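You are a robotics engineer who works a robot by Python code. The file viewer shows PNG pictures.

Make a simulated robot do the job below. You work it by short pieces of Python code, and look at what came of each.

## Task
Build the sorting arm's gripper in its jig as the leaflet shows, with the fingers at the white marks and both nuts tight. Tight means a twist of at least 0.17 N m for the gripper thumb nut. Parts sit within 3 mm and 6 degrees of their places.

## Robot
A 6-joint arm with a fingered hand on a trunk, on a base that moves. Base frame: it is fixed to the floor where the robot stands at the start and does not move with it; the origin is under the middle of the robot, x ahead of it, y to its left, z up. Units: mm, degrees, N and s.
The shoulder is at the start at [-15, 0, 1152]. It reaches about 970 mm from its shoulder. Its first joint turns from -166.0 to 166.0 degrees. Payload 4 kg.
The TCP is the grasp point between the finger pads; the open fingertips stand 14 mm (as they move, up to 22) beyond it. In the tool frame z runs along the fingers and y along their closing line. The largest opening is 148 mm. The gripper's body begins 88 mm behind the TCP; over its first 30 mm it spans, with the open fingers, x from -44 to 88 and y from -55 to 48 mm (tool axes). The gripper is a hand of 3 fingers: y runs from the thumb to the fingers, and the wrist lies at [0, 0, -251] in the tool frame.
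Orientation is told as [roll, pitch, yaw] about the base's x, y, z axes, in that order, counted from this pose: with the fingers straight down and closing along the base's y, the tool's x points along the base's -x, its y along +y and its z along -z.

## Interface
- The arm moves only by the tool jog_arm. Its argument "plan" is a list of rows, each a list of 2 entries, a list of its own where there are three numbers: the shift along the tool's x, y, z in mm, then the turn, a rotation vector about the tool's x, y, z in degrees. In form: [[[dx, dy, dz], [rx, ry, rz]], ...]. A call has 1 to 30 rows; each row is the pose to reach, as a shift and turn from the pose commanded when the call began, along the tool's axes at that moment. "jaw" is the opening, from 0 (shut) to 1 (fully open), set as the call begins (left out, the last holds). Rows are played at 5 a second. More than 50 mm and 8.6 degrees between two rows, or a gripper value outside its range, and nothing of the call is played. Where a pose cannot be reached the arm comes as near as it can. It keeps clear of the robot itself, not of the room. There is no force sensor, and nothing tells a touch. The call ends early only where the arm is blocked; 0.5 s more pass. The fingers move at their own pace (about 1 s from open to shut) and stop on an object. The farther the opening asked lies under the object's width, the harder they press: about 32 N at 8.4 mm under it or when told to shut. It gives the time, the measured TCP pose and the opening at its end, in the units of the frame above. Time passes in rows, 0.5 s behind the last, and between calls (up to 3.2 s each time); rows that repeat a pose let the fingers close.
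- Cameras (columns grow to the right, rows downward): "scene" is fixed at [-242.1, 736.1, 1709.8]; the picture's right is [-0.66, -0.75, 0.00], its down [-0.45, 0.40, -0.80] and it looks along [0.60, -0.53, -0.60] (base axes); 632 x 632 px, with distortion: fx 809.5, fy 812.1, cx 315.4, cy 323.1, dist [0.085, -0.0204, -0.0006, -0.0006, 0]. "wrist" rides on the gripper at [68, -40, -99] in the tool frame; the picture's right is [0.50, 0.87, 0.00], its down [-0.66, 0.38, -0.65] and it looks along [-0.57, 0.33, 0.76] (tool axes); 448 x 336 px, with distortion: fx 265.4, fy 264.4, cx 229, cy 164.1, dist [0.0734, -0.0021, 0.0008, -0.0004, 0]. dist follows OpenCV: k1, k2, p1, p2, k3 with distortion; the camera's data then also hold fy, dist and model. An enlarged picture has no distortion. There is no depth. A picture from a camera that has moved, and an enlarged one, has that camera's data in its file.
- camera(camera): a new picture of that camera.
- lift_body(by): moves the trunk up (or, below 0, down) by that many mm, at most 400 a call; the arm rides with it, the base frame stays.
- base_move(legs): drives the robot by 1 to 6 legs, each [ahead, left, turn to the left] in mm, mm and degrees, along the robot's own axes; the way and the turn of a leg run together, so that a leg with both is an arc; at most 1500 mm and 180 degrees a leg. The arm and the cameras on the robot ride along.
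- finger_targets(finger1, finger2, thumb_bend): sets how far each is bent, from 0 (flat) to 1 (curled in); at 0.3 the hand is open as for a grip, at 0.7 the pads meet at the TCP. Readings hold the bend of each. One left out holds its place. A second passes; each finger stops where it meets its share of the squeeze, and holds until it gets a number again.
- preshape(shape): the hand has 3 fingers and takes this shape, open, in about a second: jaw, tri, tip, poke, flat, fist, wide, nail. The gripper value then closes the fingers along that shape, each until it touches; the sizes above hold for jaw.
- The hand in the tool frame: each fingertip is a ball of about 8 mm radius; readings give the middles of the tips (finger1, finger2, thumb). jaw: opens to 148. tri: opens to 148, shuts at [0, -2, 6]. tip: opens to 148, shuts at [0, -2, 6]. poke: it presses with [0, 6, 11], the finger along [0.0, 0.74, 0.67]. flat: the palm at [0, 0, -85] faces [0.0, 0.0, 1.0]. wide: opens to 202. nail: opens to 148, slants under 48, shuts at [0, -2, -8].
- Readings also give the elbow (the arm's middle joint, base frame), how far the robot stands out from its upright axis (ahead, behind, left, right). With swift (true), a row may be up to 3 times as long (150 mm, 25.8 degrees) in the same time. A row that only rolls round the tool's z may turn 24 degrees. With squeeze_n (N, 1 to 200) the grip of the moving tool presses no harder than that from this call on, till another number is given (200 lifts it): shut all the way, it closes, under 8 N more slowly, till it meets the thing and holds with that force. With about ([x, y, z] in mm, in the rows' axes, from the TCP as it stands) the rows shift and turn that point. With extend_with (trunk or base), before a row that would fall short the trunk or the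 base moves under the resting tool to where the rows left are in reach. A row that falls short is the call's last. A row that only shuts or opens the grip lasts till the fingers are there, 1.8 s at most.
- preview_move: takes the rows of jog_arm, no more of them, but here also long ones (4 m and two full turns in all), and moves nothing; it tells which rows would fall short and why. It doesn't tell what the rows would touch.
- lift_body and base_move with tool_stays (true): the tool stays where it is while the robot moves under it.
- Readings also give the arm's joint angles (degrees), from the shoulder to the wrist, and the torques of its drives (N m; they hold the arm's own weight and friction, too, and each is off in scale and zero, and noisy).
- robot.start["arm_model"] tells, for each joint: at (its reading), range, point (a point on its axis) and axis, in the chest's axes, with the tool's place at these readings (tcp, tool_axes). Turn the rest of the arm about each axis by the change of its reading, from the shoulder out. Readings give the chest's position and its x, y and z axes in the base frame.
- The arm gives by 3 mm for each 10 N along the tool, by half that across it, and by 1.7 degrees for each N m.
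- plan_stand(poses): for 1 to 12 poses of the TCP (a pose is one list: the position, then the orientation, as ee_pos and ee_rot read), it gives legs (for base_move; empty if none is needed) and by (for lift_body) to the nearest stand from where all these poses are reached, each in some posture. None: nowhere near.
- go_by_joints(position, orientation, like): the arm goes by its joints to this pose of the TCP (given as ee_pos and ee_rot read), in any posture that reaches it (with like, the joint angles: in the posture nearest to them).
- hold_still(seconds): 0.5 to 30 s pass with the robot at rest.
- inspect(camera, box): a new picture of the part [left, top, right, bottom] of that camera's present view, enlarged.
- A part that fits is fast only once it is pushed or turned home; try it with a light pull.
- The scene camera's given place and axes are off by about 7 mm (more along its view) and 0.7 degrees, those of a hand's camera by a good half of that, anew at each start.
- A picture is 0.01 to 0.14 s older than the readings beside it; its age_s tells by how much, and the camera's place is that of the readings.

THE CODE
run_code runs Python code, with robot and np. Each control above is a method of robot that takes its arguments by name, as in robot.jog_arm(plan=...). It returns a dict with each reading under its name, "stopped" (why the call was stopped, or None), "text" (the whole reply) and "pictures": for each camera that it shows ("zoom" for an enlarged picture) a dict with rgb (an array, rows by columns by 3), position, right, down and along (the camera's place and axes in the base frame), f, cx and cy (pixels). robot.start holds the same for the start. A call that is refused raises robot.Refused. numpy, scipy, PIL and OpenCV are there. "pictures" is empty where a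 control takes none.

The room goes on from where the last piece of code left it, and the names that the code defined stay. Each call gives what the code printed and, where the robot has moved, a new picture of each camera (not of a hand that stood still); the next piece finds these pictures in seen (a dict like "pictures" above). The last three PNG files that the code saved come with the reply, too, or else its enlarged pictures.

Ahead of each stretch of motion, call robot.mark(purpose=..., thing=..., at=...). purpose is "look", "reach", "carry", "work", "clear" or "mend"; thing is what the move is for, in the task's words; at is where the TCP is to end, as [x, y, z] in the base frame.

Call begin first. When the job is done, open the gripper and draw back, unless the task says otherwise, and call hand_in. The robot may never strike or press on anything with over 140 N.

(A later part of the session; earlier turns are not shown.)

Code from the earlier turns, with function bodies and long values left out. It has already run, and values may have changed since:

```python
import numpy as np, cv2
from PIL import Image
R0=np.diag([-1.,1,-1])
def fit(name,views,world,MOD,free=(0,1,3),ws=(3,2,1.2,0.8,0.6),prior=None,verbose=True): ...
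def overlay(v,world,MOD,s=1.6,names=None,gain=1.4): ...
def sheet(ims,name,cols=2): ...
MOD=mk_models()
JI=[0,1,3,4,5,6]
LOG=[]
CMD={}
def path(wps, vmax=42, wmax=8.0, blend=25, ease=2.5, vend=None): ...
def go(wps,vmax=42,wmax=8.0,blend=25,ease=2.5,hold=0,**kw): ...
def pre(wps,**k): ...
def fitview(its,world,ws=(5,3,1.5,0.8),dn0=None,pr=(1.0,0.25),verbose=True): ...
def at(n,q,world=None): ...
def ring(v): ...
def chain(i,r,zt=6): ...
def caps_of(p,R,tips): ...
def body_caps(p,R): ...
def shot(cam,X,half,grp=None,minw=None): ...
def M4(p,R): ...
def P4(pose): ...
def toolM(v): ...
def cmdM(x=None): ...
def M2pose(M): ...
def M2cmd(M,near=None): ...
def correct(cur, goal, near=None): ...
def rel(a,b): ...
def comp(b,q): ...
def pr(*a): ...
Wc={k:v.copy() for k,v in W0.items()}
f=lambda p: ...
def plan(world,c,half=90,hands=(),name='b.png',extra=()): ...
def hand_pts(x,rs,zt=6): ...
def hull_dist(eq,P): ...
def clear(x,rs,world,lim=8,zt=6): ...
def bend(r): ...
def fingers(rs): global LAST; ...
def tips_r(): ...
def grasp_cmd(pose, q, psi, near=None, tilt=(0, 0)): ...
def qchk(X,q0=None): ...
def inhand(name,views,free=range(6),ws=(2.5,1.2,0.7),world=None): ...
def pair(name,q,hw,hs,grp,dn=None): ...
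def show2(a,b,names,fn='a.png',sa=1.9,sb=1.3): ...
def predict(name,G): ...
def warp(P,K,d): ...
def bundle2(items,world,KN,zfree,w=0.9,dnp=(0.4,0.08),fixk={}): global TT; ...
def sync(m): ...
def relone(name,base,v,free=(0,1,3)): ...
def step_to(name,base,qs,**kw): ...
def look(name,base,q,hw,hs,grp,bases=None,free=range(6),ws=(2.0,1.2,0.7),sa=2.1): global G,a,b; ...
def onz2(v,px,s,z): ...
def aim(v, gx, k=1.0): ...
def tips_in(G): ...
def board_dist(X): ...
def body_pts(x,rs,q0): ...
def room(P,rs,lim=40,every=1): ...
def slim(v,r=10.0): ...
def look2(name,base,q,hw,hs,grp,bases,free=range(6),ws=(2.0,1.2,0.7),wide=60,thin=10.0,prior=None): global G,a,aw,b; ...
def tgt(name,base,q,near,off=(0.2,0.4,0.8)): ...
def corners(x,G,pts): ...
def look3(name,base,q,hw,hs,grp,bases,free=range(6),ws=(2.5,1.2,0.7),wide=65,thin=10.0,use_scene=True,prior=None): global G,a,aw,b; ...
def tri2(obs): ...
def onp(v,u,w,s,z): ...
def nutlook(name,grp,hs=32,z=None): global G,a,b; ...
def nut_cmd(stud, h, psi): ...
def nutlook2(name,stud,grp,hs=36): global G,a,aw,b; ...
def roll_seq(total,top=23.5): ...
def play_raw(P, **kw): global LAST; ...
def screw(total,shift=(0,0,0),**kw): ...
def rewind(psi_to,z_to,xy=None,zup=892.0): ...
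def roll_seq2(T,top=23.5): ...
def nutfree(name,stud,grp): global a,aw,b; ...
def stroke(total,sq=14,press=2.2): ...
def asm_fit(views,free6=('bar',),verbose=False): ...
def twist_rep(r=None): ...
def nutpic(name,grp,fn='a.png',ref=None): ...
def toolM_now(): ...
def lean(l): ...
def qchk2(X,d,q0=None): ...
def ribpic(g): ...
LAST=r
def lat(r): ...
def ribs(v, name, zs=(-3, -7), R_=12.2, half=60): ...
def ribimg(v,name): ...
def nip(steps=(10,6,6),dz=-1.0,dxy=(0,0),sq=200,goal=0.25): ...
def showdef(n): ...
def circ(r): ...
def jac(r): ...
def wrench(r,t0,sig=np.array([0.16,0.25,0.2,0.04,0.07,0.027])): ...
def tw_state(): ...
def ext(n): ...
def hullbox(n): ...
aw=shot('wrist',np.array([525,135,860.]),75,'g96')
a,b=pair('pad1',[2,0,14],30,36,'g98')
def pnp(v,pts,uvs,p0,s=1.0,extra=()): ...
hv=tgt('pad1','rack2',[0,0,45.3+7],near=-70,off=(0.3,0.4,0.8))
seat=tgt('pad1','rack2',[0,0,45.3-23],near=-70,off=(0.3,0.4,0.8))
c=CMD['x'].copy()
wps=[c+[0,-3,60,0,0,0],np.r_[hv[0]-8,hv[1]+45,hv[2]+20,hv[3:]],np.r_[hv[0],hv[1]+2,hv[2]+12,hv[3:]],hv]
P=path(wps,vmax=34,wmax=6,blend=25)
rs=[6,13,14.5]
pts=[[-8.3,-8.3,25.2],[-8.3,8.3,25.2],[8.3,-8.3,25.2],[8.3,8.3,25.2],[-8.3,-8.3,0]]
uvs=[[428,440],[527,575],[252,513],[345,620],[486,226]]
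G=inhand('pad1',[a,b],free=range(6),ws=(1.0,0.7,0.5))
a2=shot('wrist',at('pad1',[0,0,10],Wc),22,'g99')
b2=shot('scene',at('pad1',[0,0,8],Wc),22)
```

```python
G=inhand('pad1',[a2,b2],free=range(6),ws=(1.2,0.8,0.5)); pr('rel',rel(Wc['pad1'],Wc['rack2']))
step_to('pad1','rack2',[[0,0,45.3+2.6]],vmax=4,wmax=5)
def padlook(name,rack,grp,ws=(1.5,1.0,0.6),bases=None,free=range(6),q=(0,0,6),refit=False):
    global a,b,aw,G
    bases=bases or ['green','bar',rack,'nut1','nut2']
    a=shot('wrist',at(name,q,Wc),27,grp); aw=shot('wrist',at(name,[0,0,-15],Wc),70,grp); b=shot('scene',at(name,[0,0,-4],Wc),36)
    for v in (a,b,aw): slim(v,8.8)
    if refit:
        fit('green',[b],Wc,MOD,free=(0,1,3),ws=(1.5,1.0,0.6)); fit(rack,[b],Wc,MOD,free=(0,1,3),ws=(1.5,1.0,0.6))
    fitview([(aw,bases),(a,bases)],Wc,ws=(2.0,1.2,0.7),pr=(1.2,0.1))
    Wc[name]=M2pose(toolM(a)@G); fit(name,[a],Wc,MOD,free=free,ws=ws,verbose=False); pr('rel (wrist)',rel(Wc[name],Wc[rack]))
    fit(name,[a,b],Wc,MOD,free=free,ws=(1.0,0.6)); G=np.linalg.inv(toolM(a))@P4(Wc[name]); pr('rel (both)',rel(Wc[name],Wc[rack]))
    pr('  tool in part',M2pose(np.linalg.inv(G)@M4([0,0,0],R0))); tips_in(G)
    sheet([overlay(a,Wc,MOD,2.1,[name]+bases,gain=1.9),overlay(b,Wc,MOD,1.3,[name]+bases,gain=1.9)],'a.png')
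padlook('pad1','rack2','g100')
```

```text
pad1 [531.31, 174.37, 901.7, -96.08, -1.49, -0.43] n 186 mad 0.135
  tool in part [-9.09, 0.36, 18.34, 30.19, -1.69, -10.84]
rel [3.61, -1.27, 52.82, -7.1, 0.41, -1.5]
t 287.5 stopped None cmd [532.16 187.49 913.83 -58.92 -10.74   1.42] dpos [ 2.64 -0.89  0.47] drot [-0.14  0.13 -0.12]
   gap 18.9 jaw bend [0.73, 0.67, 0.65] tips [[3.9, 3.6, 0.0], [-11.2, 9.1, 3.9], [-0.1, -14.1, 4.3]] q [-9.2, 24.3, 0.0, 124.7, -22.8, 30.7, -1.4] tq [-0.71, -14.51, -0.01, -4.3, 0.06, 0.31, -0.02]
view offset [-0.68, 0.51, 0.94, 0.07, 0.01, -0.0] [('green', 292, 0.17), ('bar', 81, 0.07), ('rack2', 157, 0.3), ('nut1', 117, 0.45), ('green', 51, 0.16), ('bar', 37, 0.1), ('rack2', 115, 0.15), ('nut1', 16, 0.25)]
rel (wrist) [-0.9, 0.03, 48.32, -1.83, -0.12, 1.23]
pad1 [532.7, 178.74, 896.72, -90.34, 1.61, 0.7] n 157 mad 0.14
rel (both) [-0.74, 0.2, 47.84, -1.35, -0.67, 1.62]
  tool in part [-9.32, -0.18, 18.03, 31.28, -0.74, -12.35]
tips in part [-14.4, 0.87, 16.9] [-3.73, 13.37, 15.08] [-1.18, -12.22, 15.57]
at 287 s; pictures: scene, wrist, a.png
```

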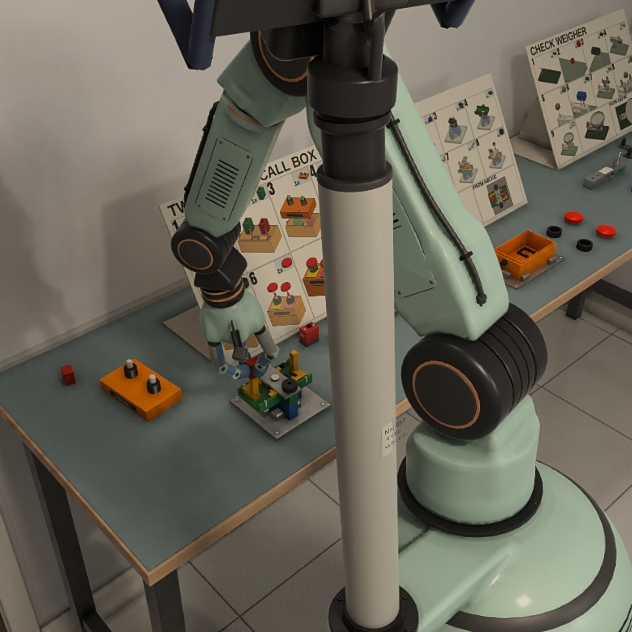

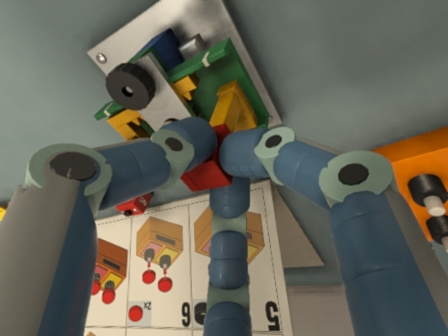

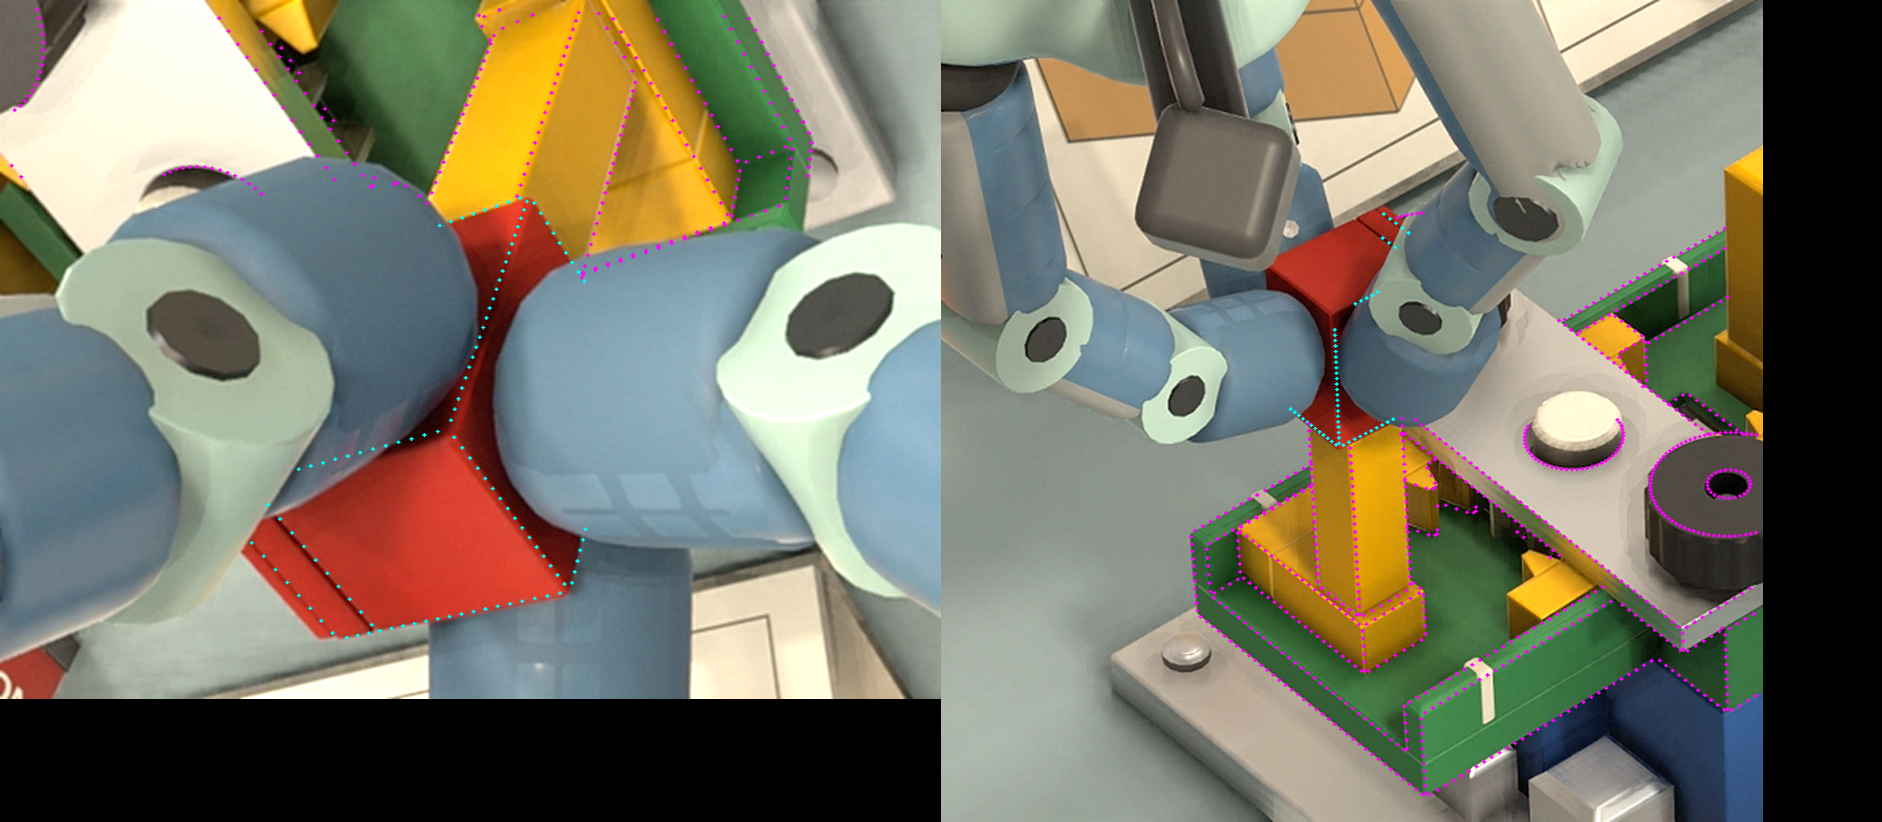

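```python
T0=np.mean([np.array(LOG[k][1]['joint torques'])[JI] for k in (-1,-2)],axis=0)
def force(): w,_=wrench(LAST,T0); pr('   F',w[:3],'M',w[3:]); return w
step_to('pad1','rack2',[[0,0,45.3+1.2],[0,0,45.3-6]],vmax=3.2,wmax=3); force()
padlook('pad1','rack2','g101',refit=True); pr('rack2 in green',rel(Wc['rack2'],Wc['green']))
```

```text
t 288.8 stopped None cmd [531.55 187.21 905.03 -57.65 -12.36   0.43] dpos [-0.25  0.09  1.37] drot [ 0.13  0.14 -0.69]
   gap 19.0 jaw bend [0.73, 0.67, 0.65] tips [[3.9, 3.6, 0.0], [-11.2, 9.1, 3.9], [-0.1, -14.1, 4.3]] q [-10.1, 25.3, 0.0, 125.5, -27.5, 29.1, 3.1] tq [-0.22, -14.72, -0.31, -3.97, -0.01, 0.2, -0.02]
   F [-0.04, -0.61, -0.04] M [0.12, -0.03, -0.0]
green [532.32, 135.41, 842.41, -89.5, -0.29, 0.29] n 293 mad 0.116
rack2 [532.95, 177.16, 848.88, -89.5, 0.0, 0.0] n 179 mad 0.11
view offset [0.61, 0.08, 0.61, 0.03, 0.01, -0.07] [('green', 265, 0.2), ('bar', 58, 0.06), ('rack2', 116, 0.27), ('nut1', 116, 0.44), ('nut2', 41, 0.08), ('green', 31, 0.19), ('bar', 20, 0.1), ('rack2', 102, 0.19), ('nut1', 10, 0.36), ('nut2', 40, 0.03)]
rel (wrist) [-0.86, -0.87, 39.69, -0.76, -0.39, -0.25]
pad1 [532.05, 177.99, 888.41, -90.95, -0.09, 1.03] n 142 mad 0.11
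rel (both) [-0.84, -0.9, 39.53, -1.45, -1.03, -0.08]
  tool in part [-9.31, -0.49, 17.92, 32.79, 0.61, -12.17]
tips in part [-14.42, 0.43, 16.83] [-4.12, 13.26, 15.2] [-0.85, -12.25, 15.22]
rack2 in green [-41.7, 0.97, 6.69, -0.0, 0.3, 0.29]
at 289 s; pictures: scene, wrist, a.png
```

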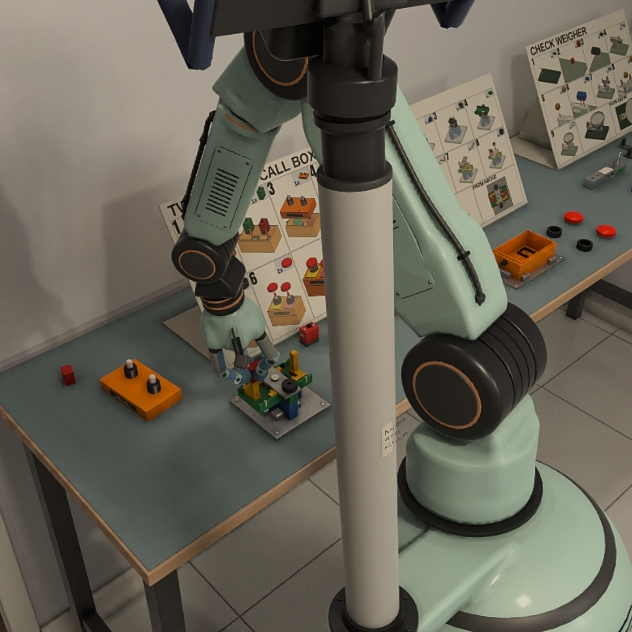

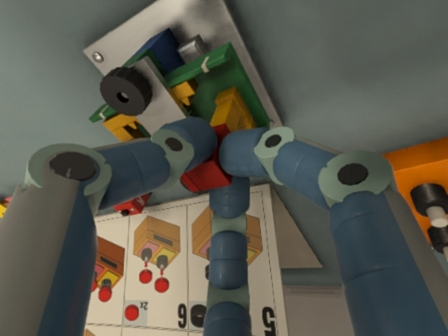

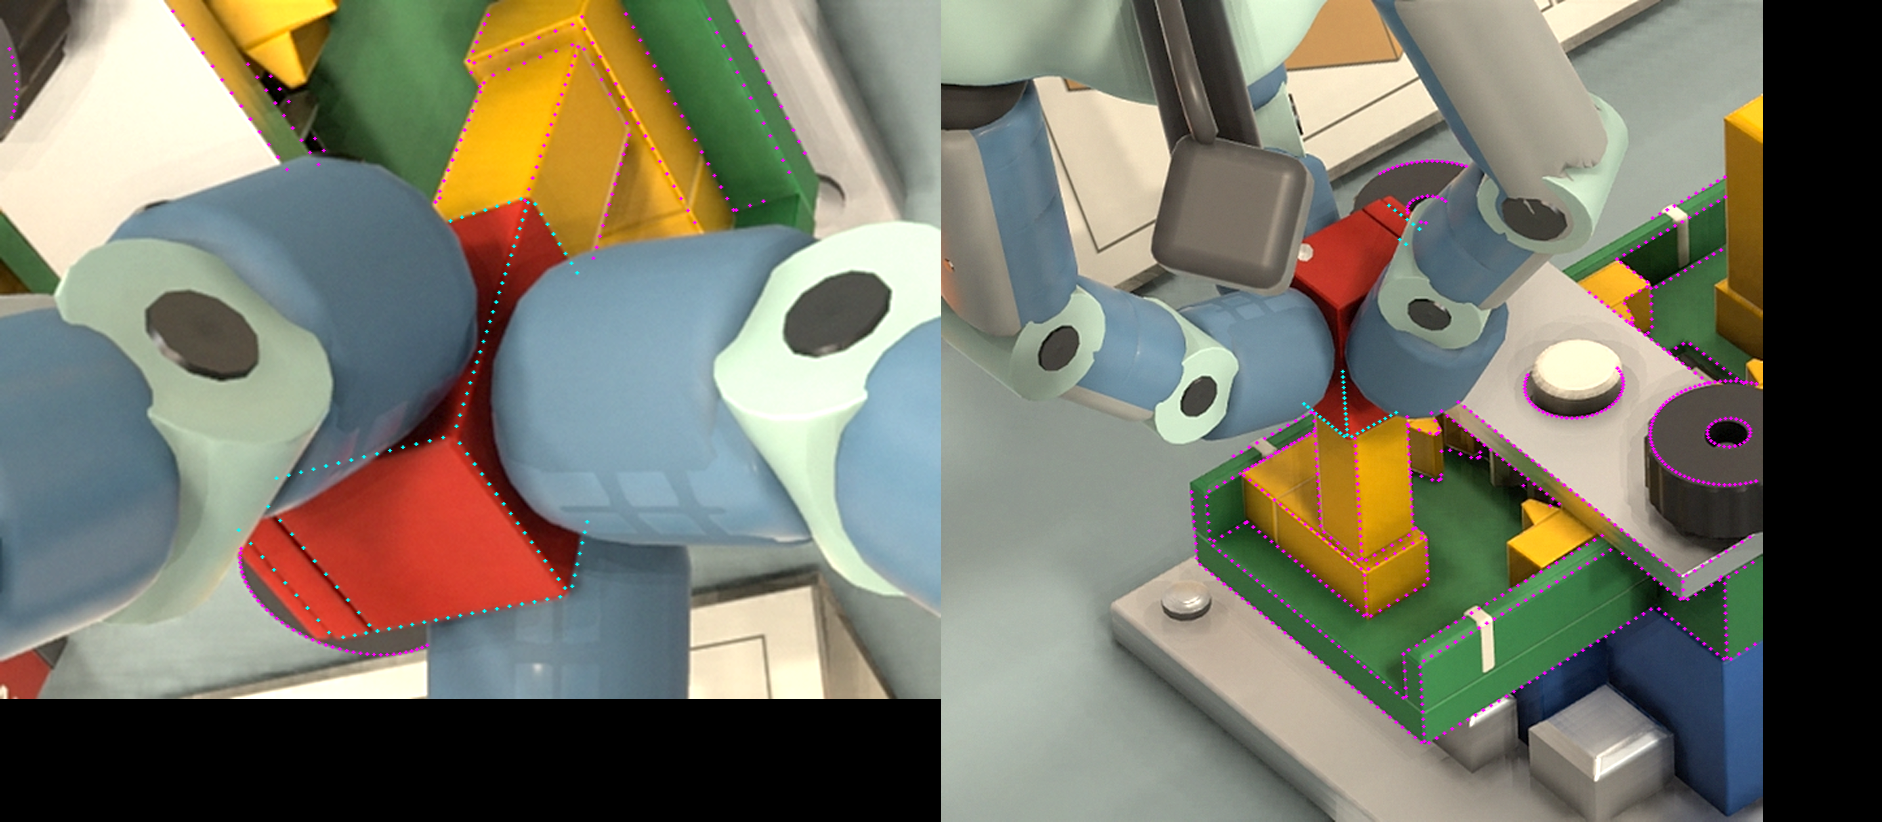

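```python
robot.mark(purpose='work',thing='first finger pad',at=(CMD['x'][:3]+[0.3,0.3,-18]).round(1).tolist())
z0=CMD['x'][2]
go([CMD['x']+[0,0,-11,0,0,0]],vmax=5,blend=0,ease=1.0); w=force()
if w[2]>-2.5:
    go([CMD['x']+[0,0,-4,0,0,0]],vmax=4,blend=0,ease=0); w=force()
predict('pad1',G); padlook('pad1','rack2','g102',refit=True); pr('rack2 in green',rel(Wc['rack2'],Wc['green']),'down',z0-CMD['x'][2])
```

```text
t 289.9 stopped None cmd [531.55 187.21 894.03 -57.65 -12.36   0.43] dpos [ 0.25 -0.11  2.07] drot [ 0.05  0.08 -0.39]
   gap 18.9 jaw bend [0.73, 0.67, 0.65] tips [[3.9, 3.6, 0.0], [-11.2, 9.1, 3.9], [-0.1, -14.1, 4.3]] q [-10.1, 26.9, 0.0, 125.5, -28.9, 27.8, 4.6] tq [0.0, -14.69, -0.22, -3.6, -0.03, 0.14, -0.01]
   F [-0.17, -1.06, -0.66] M [0.16, -0.09, 0.01]
t 290.8 stopped None cmd [531.55 187.21 890.03 -57.65 -12.36   0.43] dpos [1.85 1.79 0.67] drot [ 0.05  0.08 -0.49]
   gap 18.7 jaw bend [0.73, 0.67, 0.65] tips [[4.2, 2.0, 0.3], [-11.2, 9.1, 3.9], [-0.1, -14.1, 4.3]] q [-10.1, 27.5, 0.0, 125.3, -29.3, 27.4, 5.2] tq [-0.38, -14.52, 0.0, -3.81, -0.03, 0.13, -0.04]
   F [-0.08, -0.4, -0.68] M [0.1, -0.05, 0.03]
green [532.25, 135.43, 842.41, -89.5, -0.29, 0.29] n 245 mad 0.104
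rack2 [533.19, 177.51, 848.88, -90.63, 0.0, 0.0] n 111 mad 0.121
view offset [0.23, 0.1, 1.3, -0.02, -0.02, -0.06] [('green', 216, 0.28), ('bar', 45, 0.09), ('rack2', 75, 0.22), ('nut1', 86, 0.45), ('nut2', 117, 0.19), ('green', 42, 0.18), ('bar', 12, 0.15), ('rack2', 75, 0.13), ('nut2', 60, 0.2)]
rel (wrist) [-1.05, -0.62, 24.94, -1.1, -1.49, -0.85]
pad1 [532.61, 178.63, 873.7, -91.38, -0.57, 1.73] n 142 mad 0.092
rel (both) [-1.11, -0.59, 24.82, -0.75, -1.72, -0.59]
  tool in part [-9.38, -0.68, 18.05, 33.24, 1.47, -11.76]
tips in part [-13.83, -1.29, 16.8] [-4.34, 13.15, 15.48] [-0.83, -12.33, 15.13]
rack2 in green [-42.04, 1.27, 6.69, -1.12, 0.3, 0.29] down 15.0
at 291 s; pictures: scene, wrist, a.png
```

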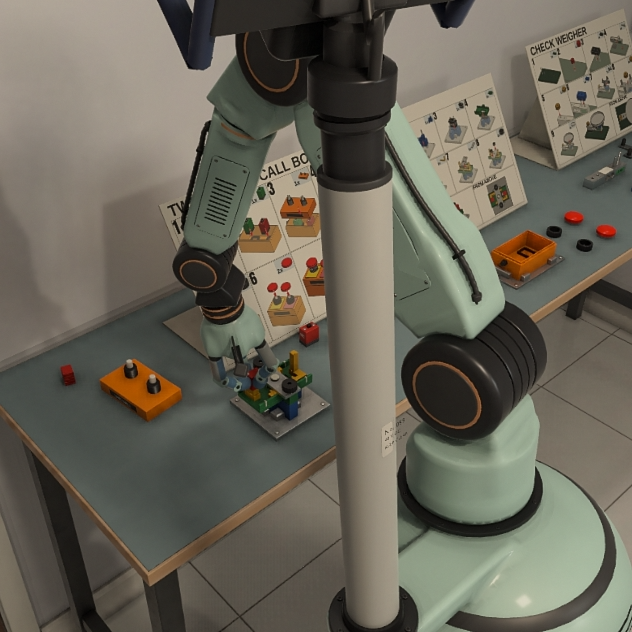

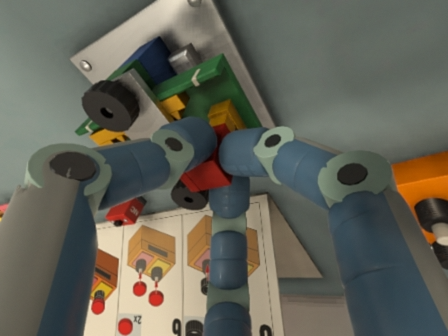

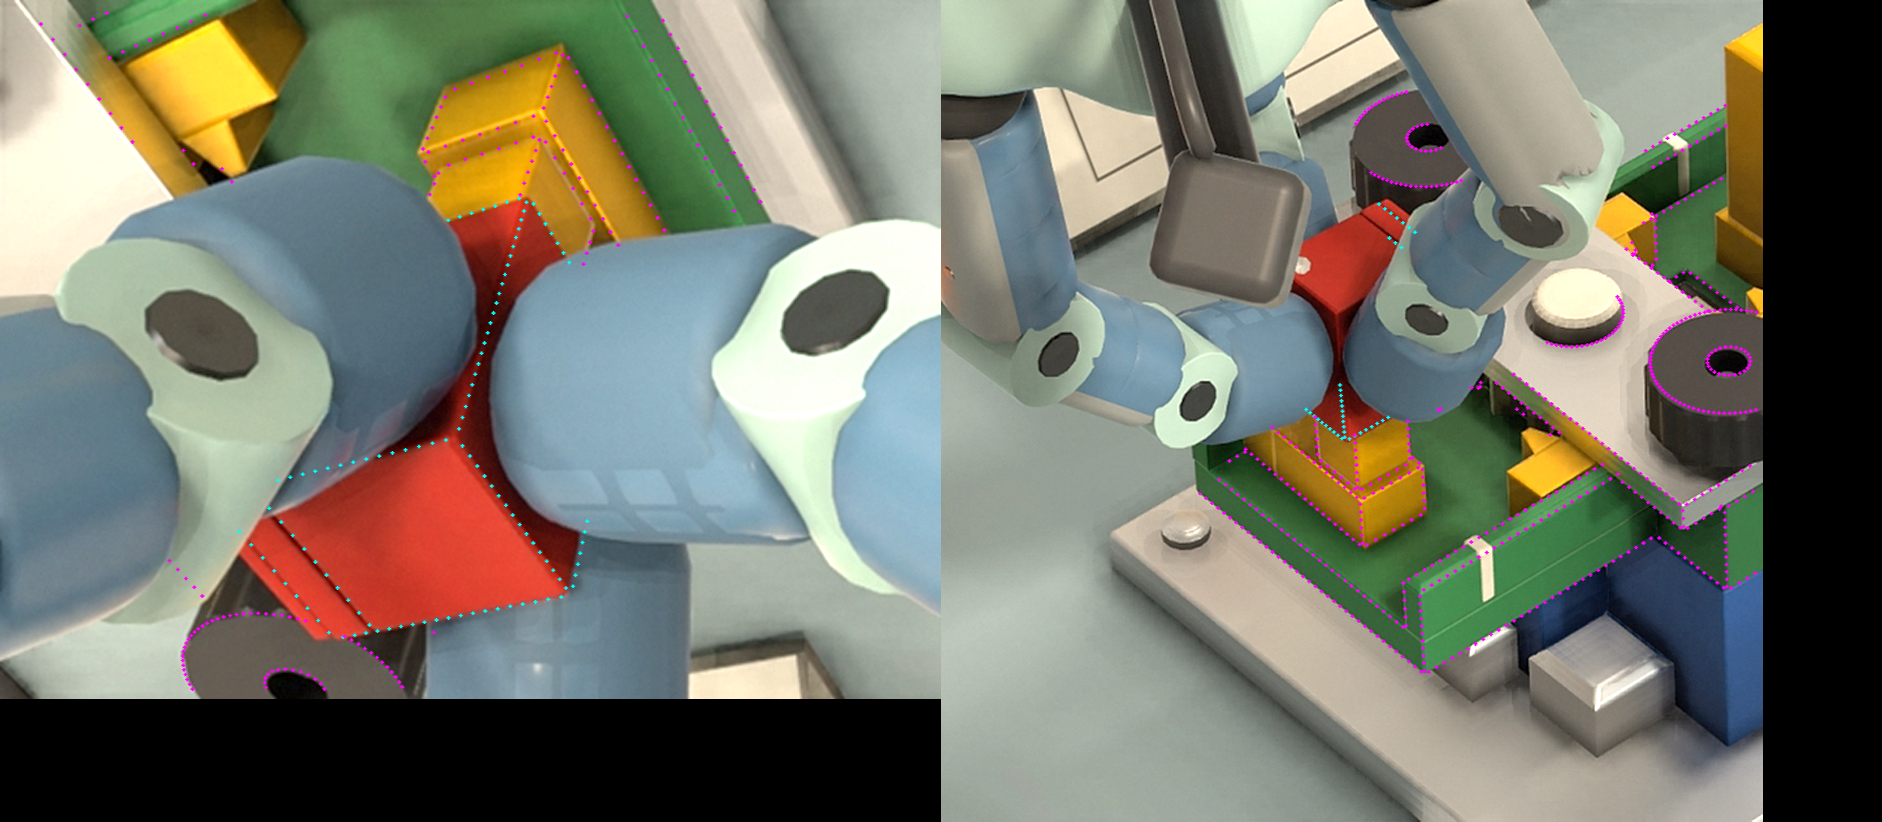

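```python
for dz in (3,2,2):
    go([CMD['x']+[0,0,-dz,0,0,0]],vmax=3,blend=0,ease=0); w=force()
    if w[2]<-4 or LAST['stopped']: break
b=shot('scene',np.array([532,150,855.]),70); slim(b,9)
Image.fromarray(overlay(b,Wc,MOD,1.4,['green','blue','bar','rack1','rack2','jig','nut1'],gain=1.7)).save('b.png')
predict('pad1',G); padlook('pad1','rack2','g103',refit=True,ws=(2.5,1.5,1.0,0.6)); pr('rack2 in green',rel(Wc['rack2'],Wc['green']),'down',z0-CMD['x'][2])
```

```text
t 291.7 stopped None cmd [531.55 187.21 887.03 -57.65 -12.36   0.43] dpos [0.35 0.49 2.97] drot [-0.04  0.03 -0.49]
   gap 19.4 jaw bend [0.73, 0.67, 0.65] tips [[4.6, 2.7, 0.0], [-12.6, 7.8, 4.0], [-0.4, -15.2, 4.1]] q [-10.2, 27.7, 0.0, 125.3, -29.6, 27.2, 5.6] tq [-0.25, -13.38, -0.15, -3.46, -0.1, -0.25, -0.02]
   F [0.83, -0.78, -4.82] M [0.09, -0.14, 0.05]
green [532.31, 135.79, 842.41, -89.54, -0.29, 0.29] n 237 mad 0.094
rack2 [532.91, 177.63, 848.88, -89.89, 0.0, 0.0] n 91 mad 0.098
view offset [0.52, 0.72, 2.4, -0.0, 0.07, 0.0] [('green', 203, 0.2), ('bar', 37, 0.04), ('rack2', 71, 0.27), ('nut1', 73, 0.33), ('nut2', 111, 0.12), ('green', 43, 0.21), ('bar', 10, 0.07), ('rack2', 70, 0.12), ('nut2', 51, 0.31)]
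rel (wrist) [-0.35, -1.79, 26.03, -6.38, 0.06, -5.37]
pad1 [531.17, 177.97, 874.72, -96.02, -5.17, 0.17] n 136 mad 0.192
rel (both) [-0.34, -1.75, 25.84, -6.13, -0.18, -5.17]
  tool in part [-8.76, 0.12, 17.05, 38.15, 0.36, -7.21]
tips in part [-14.01, -0.6, 16.38] [-3.22, 14.06, 13.8] [1.38, -11.57, 14.12]
rack2 in green [-41.79, 0.91, 6.69, -0.35, 0.3, 0.29] down 18.0
at 292 s; pictures: scene, wrist, b.png, a.png
```

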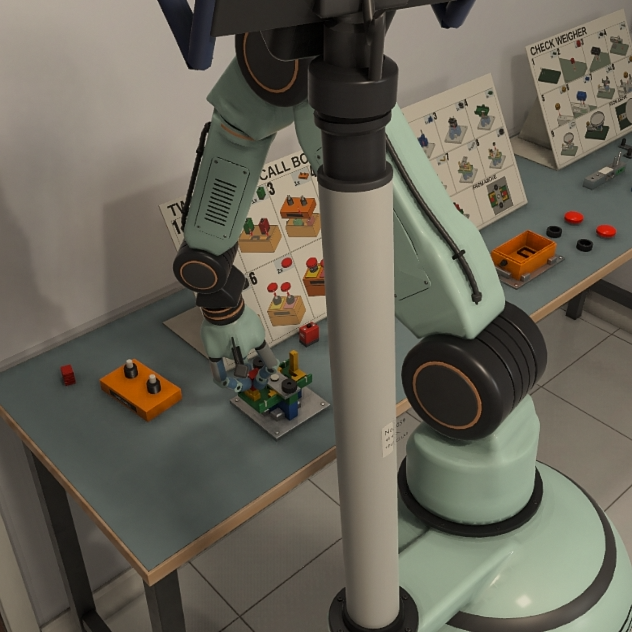

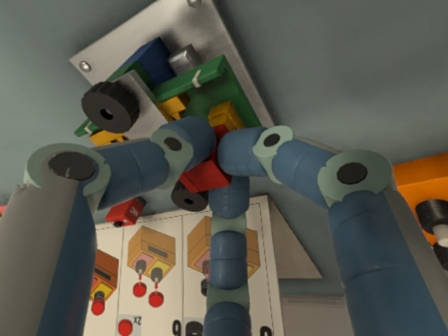

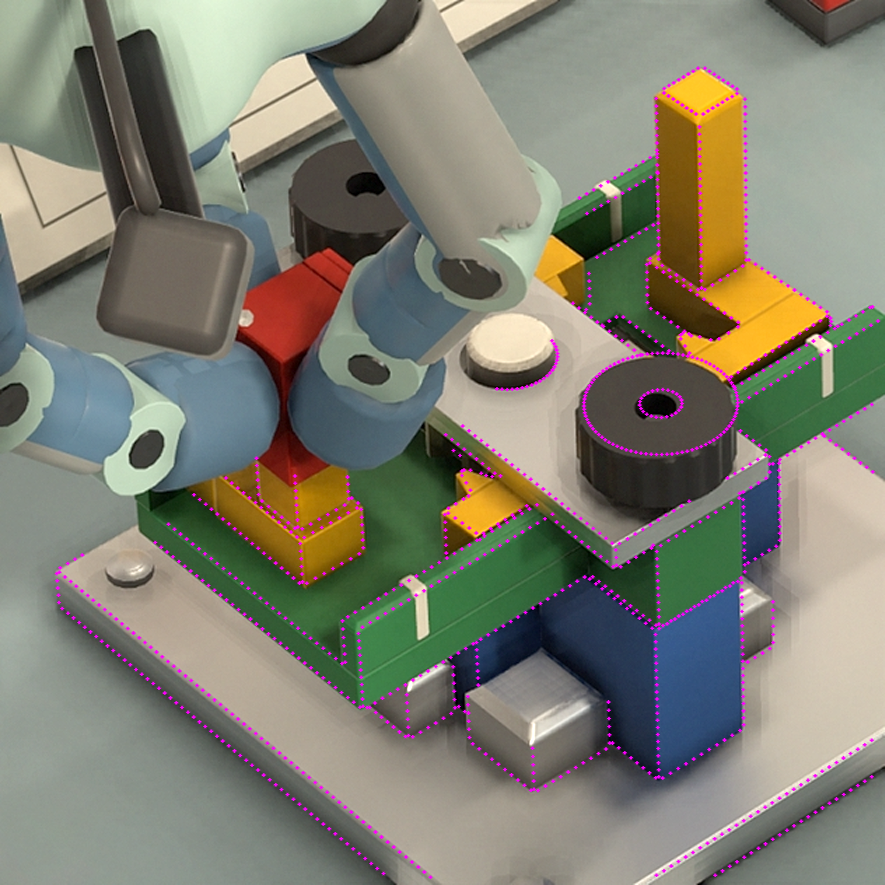

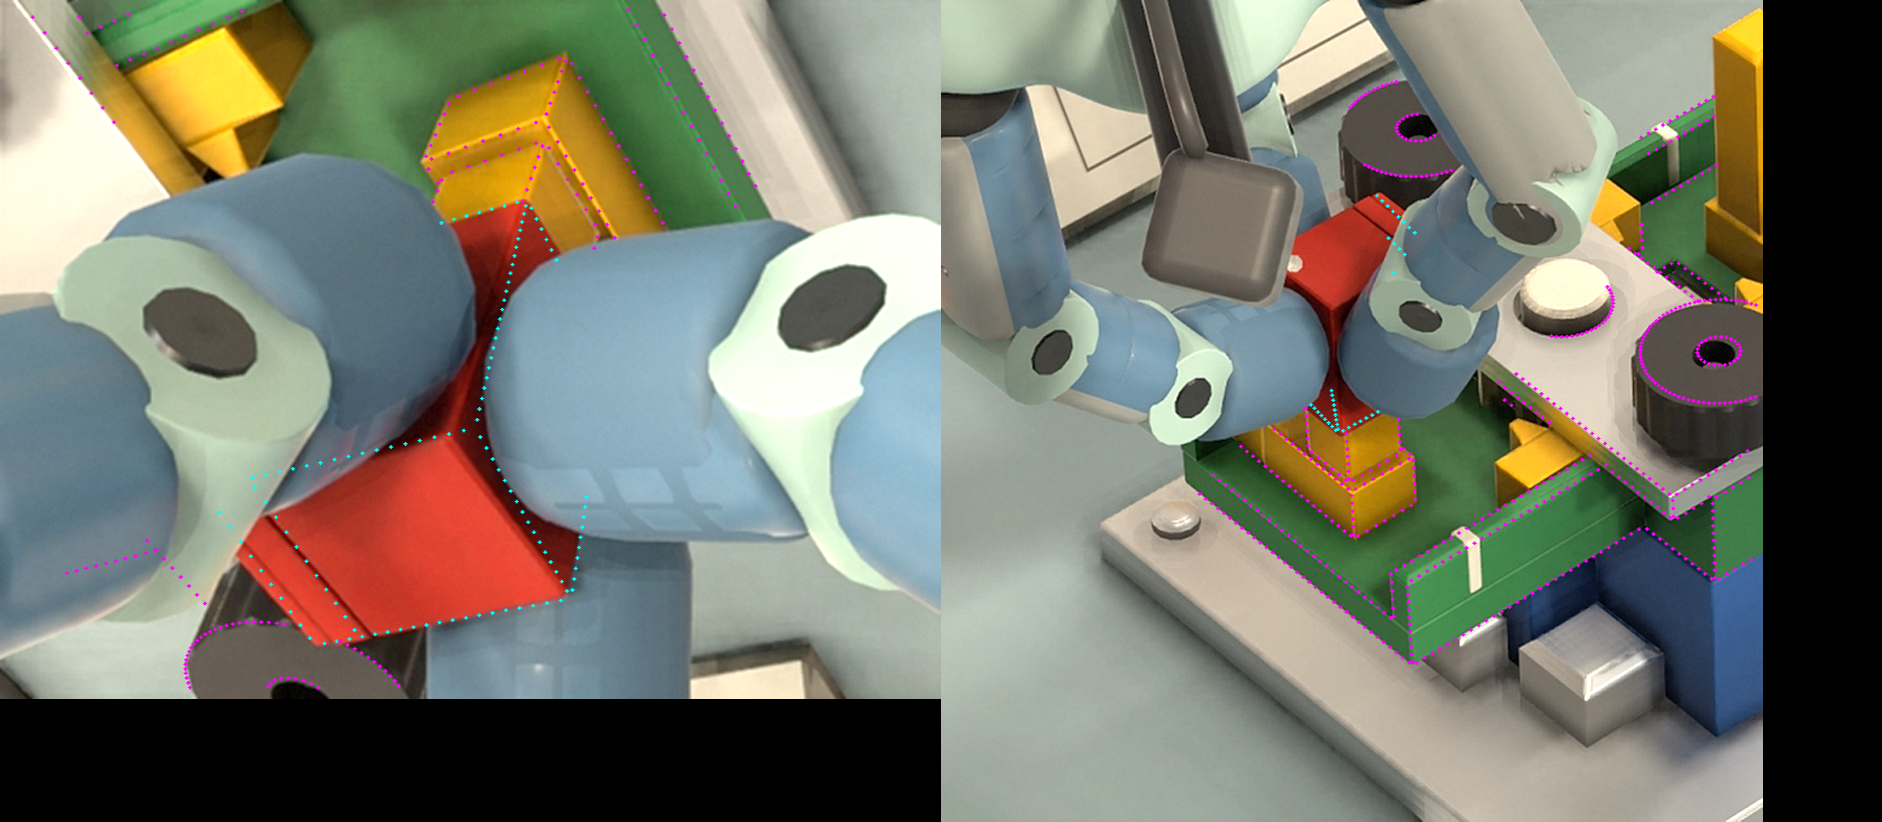

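```python
def paddepth(name,rack,z=24.0,show=None):
    b=shot('scene',at(rack,[0,0,22],Wc),26); slim(b,8.6); w_=dict(Wc)
    fit(rack,[b],w_,MOD,free=(0,1,3),ws=(1.2,0.8,0.5),verbose=False)
    w_[name]=comp(w_[rack],[0,0,z]); fit(name,[b],w_,MOD,free=(0,1,2),ws=(1.2,0.8,0.5),prior=[0.25,0.25,50,1,1,1],verbose=False)
    pr('   pad on post',rel(w_[name],w_[rack]),'rack',w_[rack][:4]); return overlay(b,w_,MOD,1.0,[name,rack],gain=1.9),w_
Wc['pad1']=comp(Wc['rack2'],[0,0,24])
ims=[paddepth('pad1','rack2')[0]]
for dz in (2.5,2.5):
    go([CMD['x']+[0,-0.3,-dz,0,0,0]],vmax=3,blend=0,ease=0); w=force()
    im,w_=paddepth('pad1','rack2'); ims.append(im)
    b=shot('scene',np.array([532,150,855.]),70); slim(b,9); w2=dict(Wc); fit('green',[b],w2,MOD,free=range(6),ws=(2.5,1.5,1.0,0.6))
    if w[2]<-11 or LAST['stopped'] or abs(w2['green'][4]+0.29)>1.5 or abs(w2['green'][1]-135.5)>1.5: break
sheet(ims,'a.png',cols=3)
Image.fromarray(overlay(b,Wc,MOD,1.4,['green','blue','bar','rack1','rack2','jig','nut1'],gain=1.7)).save('b.png')
```

```text
pad on post [-0.1, 0.08, 22.9, -0.0, 0.0, 0.0] rack [532.93, 177.61, 848.88, -89.86]
t 292.4 stopped None cmd [531.55 186.91 884.53 -57.65 -12.36   0.43] dpos [0.45 1.49 4.87] drot [-0.01 -0.19 -0.45]
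   gap 19.8 jaw bend [0.73, 0.67, 0.65] tips [[4.6, 2.7, 0.0], [-12.6, 7.8, 4.0], [-0.4, -15.2, 4.1]] q [-10.3, 27.8, 0.0, 125.4, -30.0, 27.0, 6.1] tq [0.33, -10.76, 0.01, -2.57, -0.14, -0.01, 0.01]
   F [0.74, -2.39, -10.54] M [-0.01, -0.09, 0.01]
   pad on post [-0.15, 0.11, 22.8, -0.0, 0.0, 0.0] rack [532.64, 177.87, 848.88, -89.76]
green [532.46, 135.59, 842.43, -89.64, -1.12, 0.31] n 328 mad 0.104
t 293.1 stopped None cmd [531.55 186.61 882.03 -57.65 -12.36   0.43] dpos [0.35 1.59 6.87] drot [-0.1  -0.25 -0.45]
   gap 20.3 jaw bend [0.73, 0.68, 0.65] tips [[4.6, 2.7, 0.0], [-11.4, 8.3, 2.8], [-0.4, -15.2, 4.1]] q [-10.3, 27.9, 0.0, 125.4, -30.2, 27.0, 6.2] tq [1.2, -9.63, -0.24, -2.04, -0.11, -0.07, 0.01]
   F [1.01, -3.91, -13.92] M [0.13, -0.08, -0.01]
   pad on post [-0.05, 0.03, 22.76, -0.0, 0.0, 0.0] rack [532.44, 178.37, 848.88, -89.82]
green [531.95, 136.33, 843.36, -89.48, -1.64, 0.16] n 329 mad 0.092
at 293 s; pictures: scene, wrist, a.png, b.png
```

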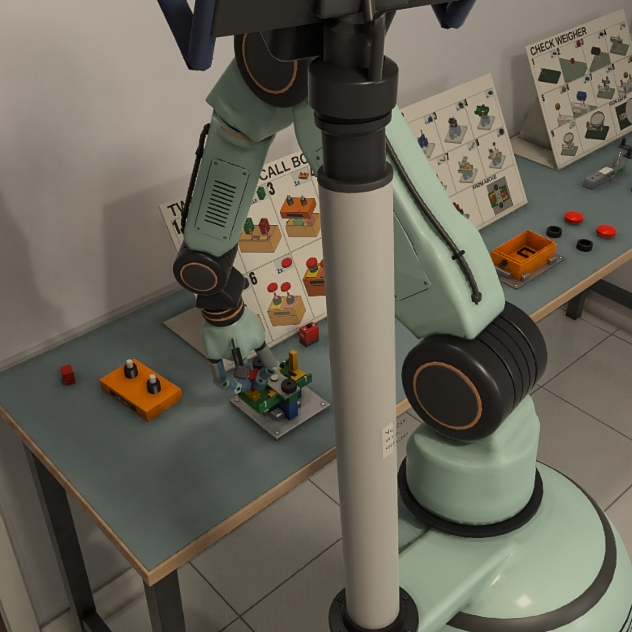

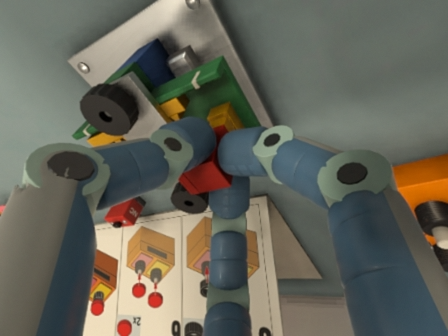

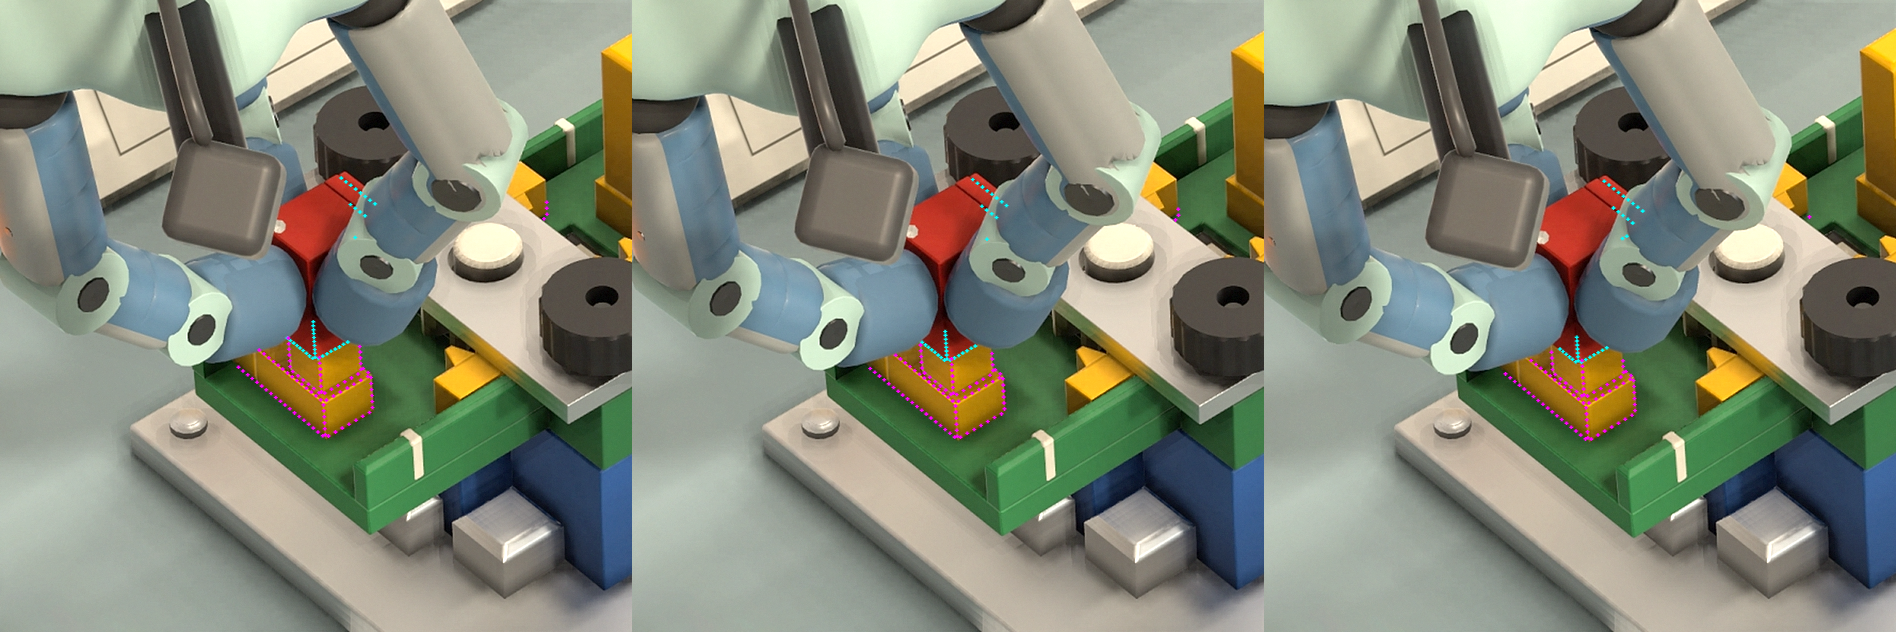

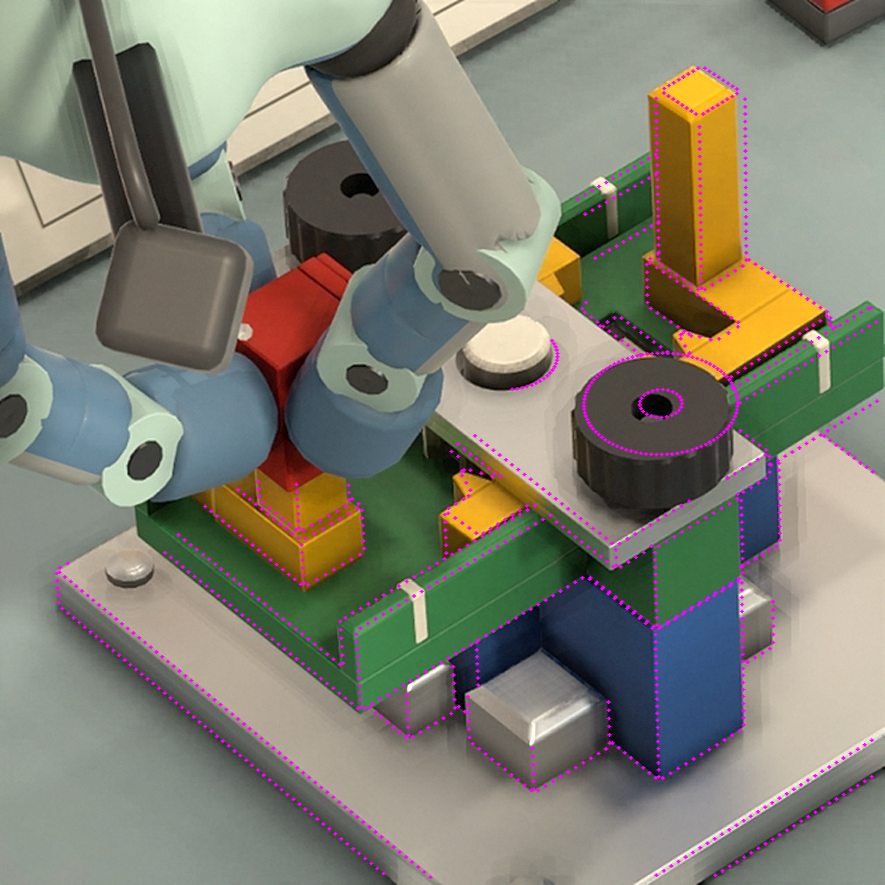

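```python
go([CMD['x']+[0.2,0.7,8.2,0,0,0]],vmax=4.2,blend=0,ease=0); w=force()
im,w_=paddepth('pad1','rack2',z=23.5); ims.append(im); sheet(ims[-2:],'a.png')
b=shot('scene',np.array([532,150,855.]),70); slim(b,9)
Image.fromarray(overlay(b,Wc,MOD,1.4,['green','blue','bar','rack1','rack2','jig','nut1'],gain=1.7)).save('b.png')
```

```text
t 294.0 stopped None cmd [531.75 187.31 890.23 -57.65 -12.36   0.43] dpos [-0.05  1.19  1.27] drot [ 0.1  -0.   -0.37]
   gap 20.2 jaw bend [0.73, 0.67, 0.65] tips [[4.6, 2.7, 0.0], [-13.0, 8.0, 3.7], [-0.4, -15.2, 4.1]] q [-10.1, 27.5, 0.0, 125.4, -29.4, 27.3, 5.3] tq [0.23, -14.35, -0.13, -4.03, 0.04, 0.16, -0.08]
   F [0.26, -1.18, -1.05] M [0.26, 0.05, 0.01]
   pad on post [-0.13, 0.09, 23.32, -0.0, 0.0, 0.0] rack [533.16, 177.42, 848.88, -90.57]
at 294 s; pictures: scene, wrist, a.png, b.png
```

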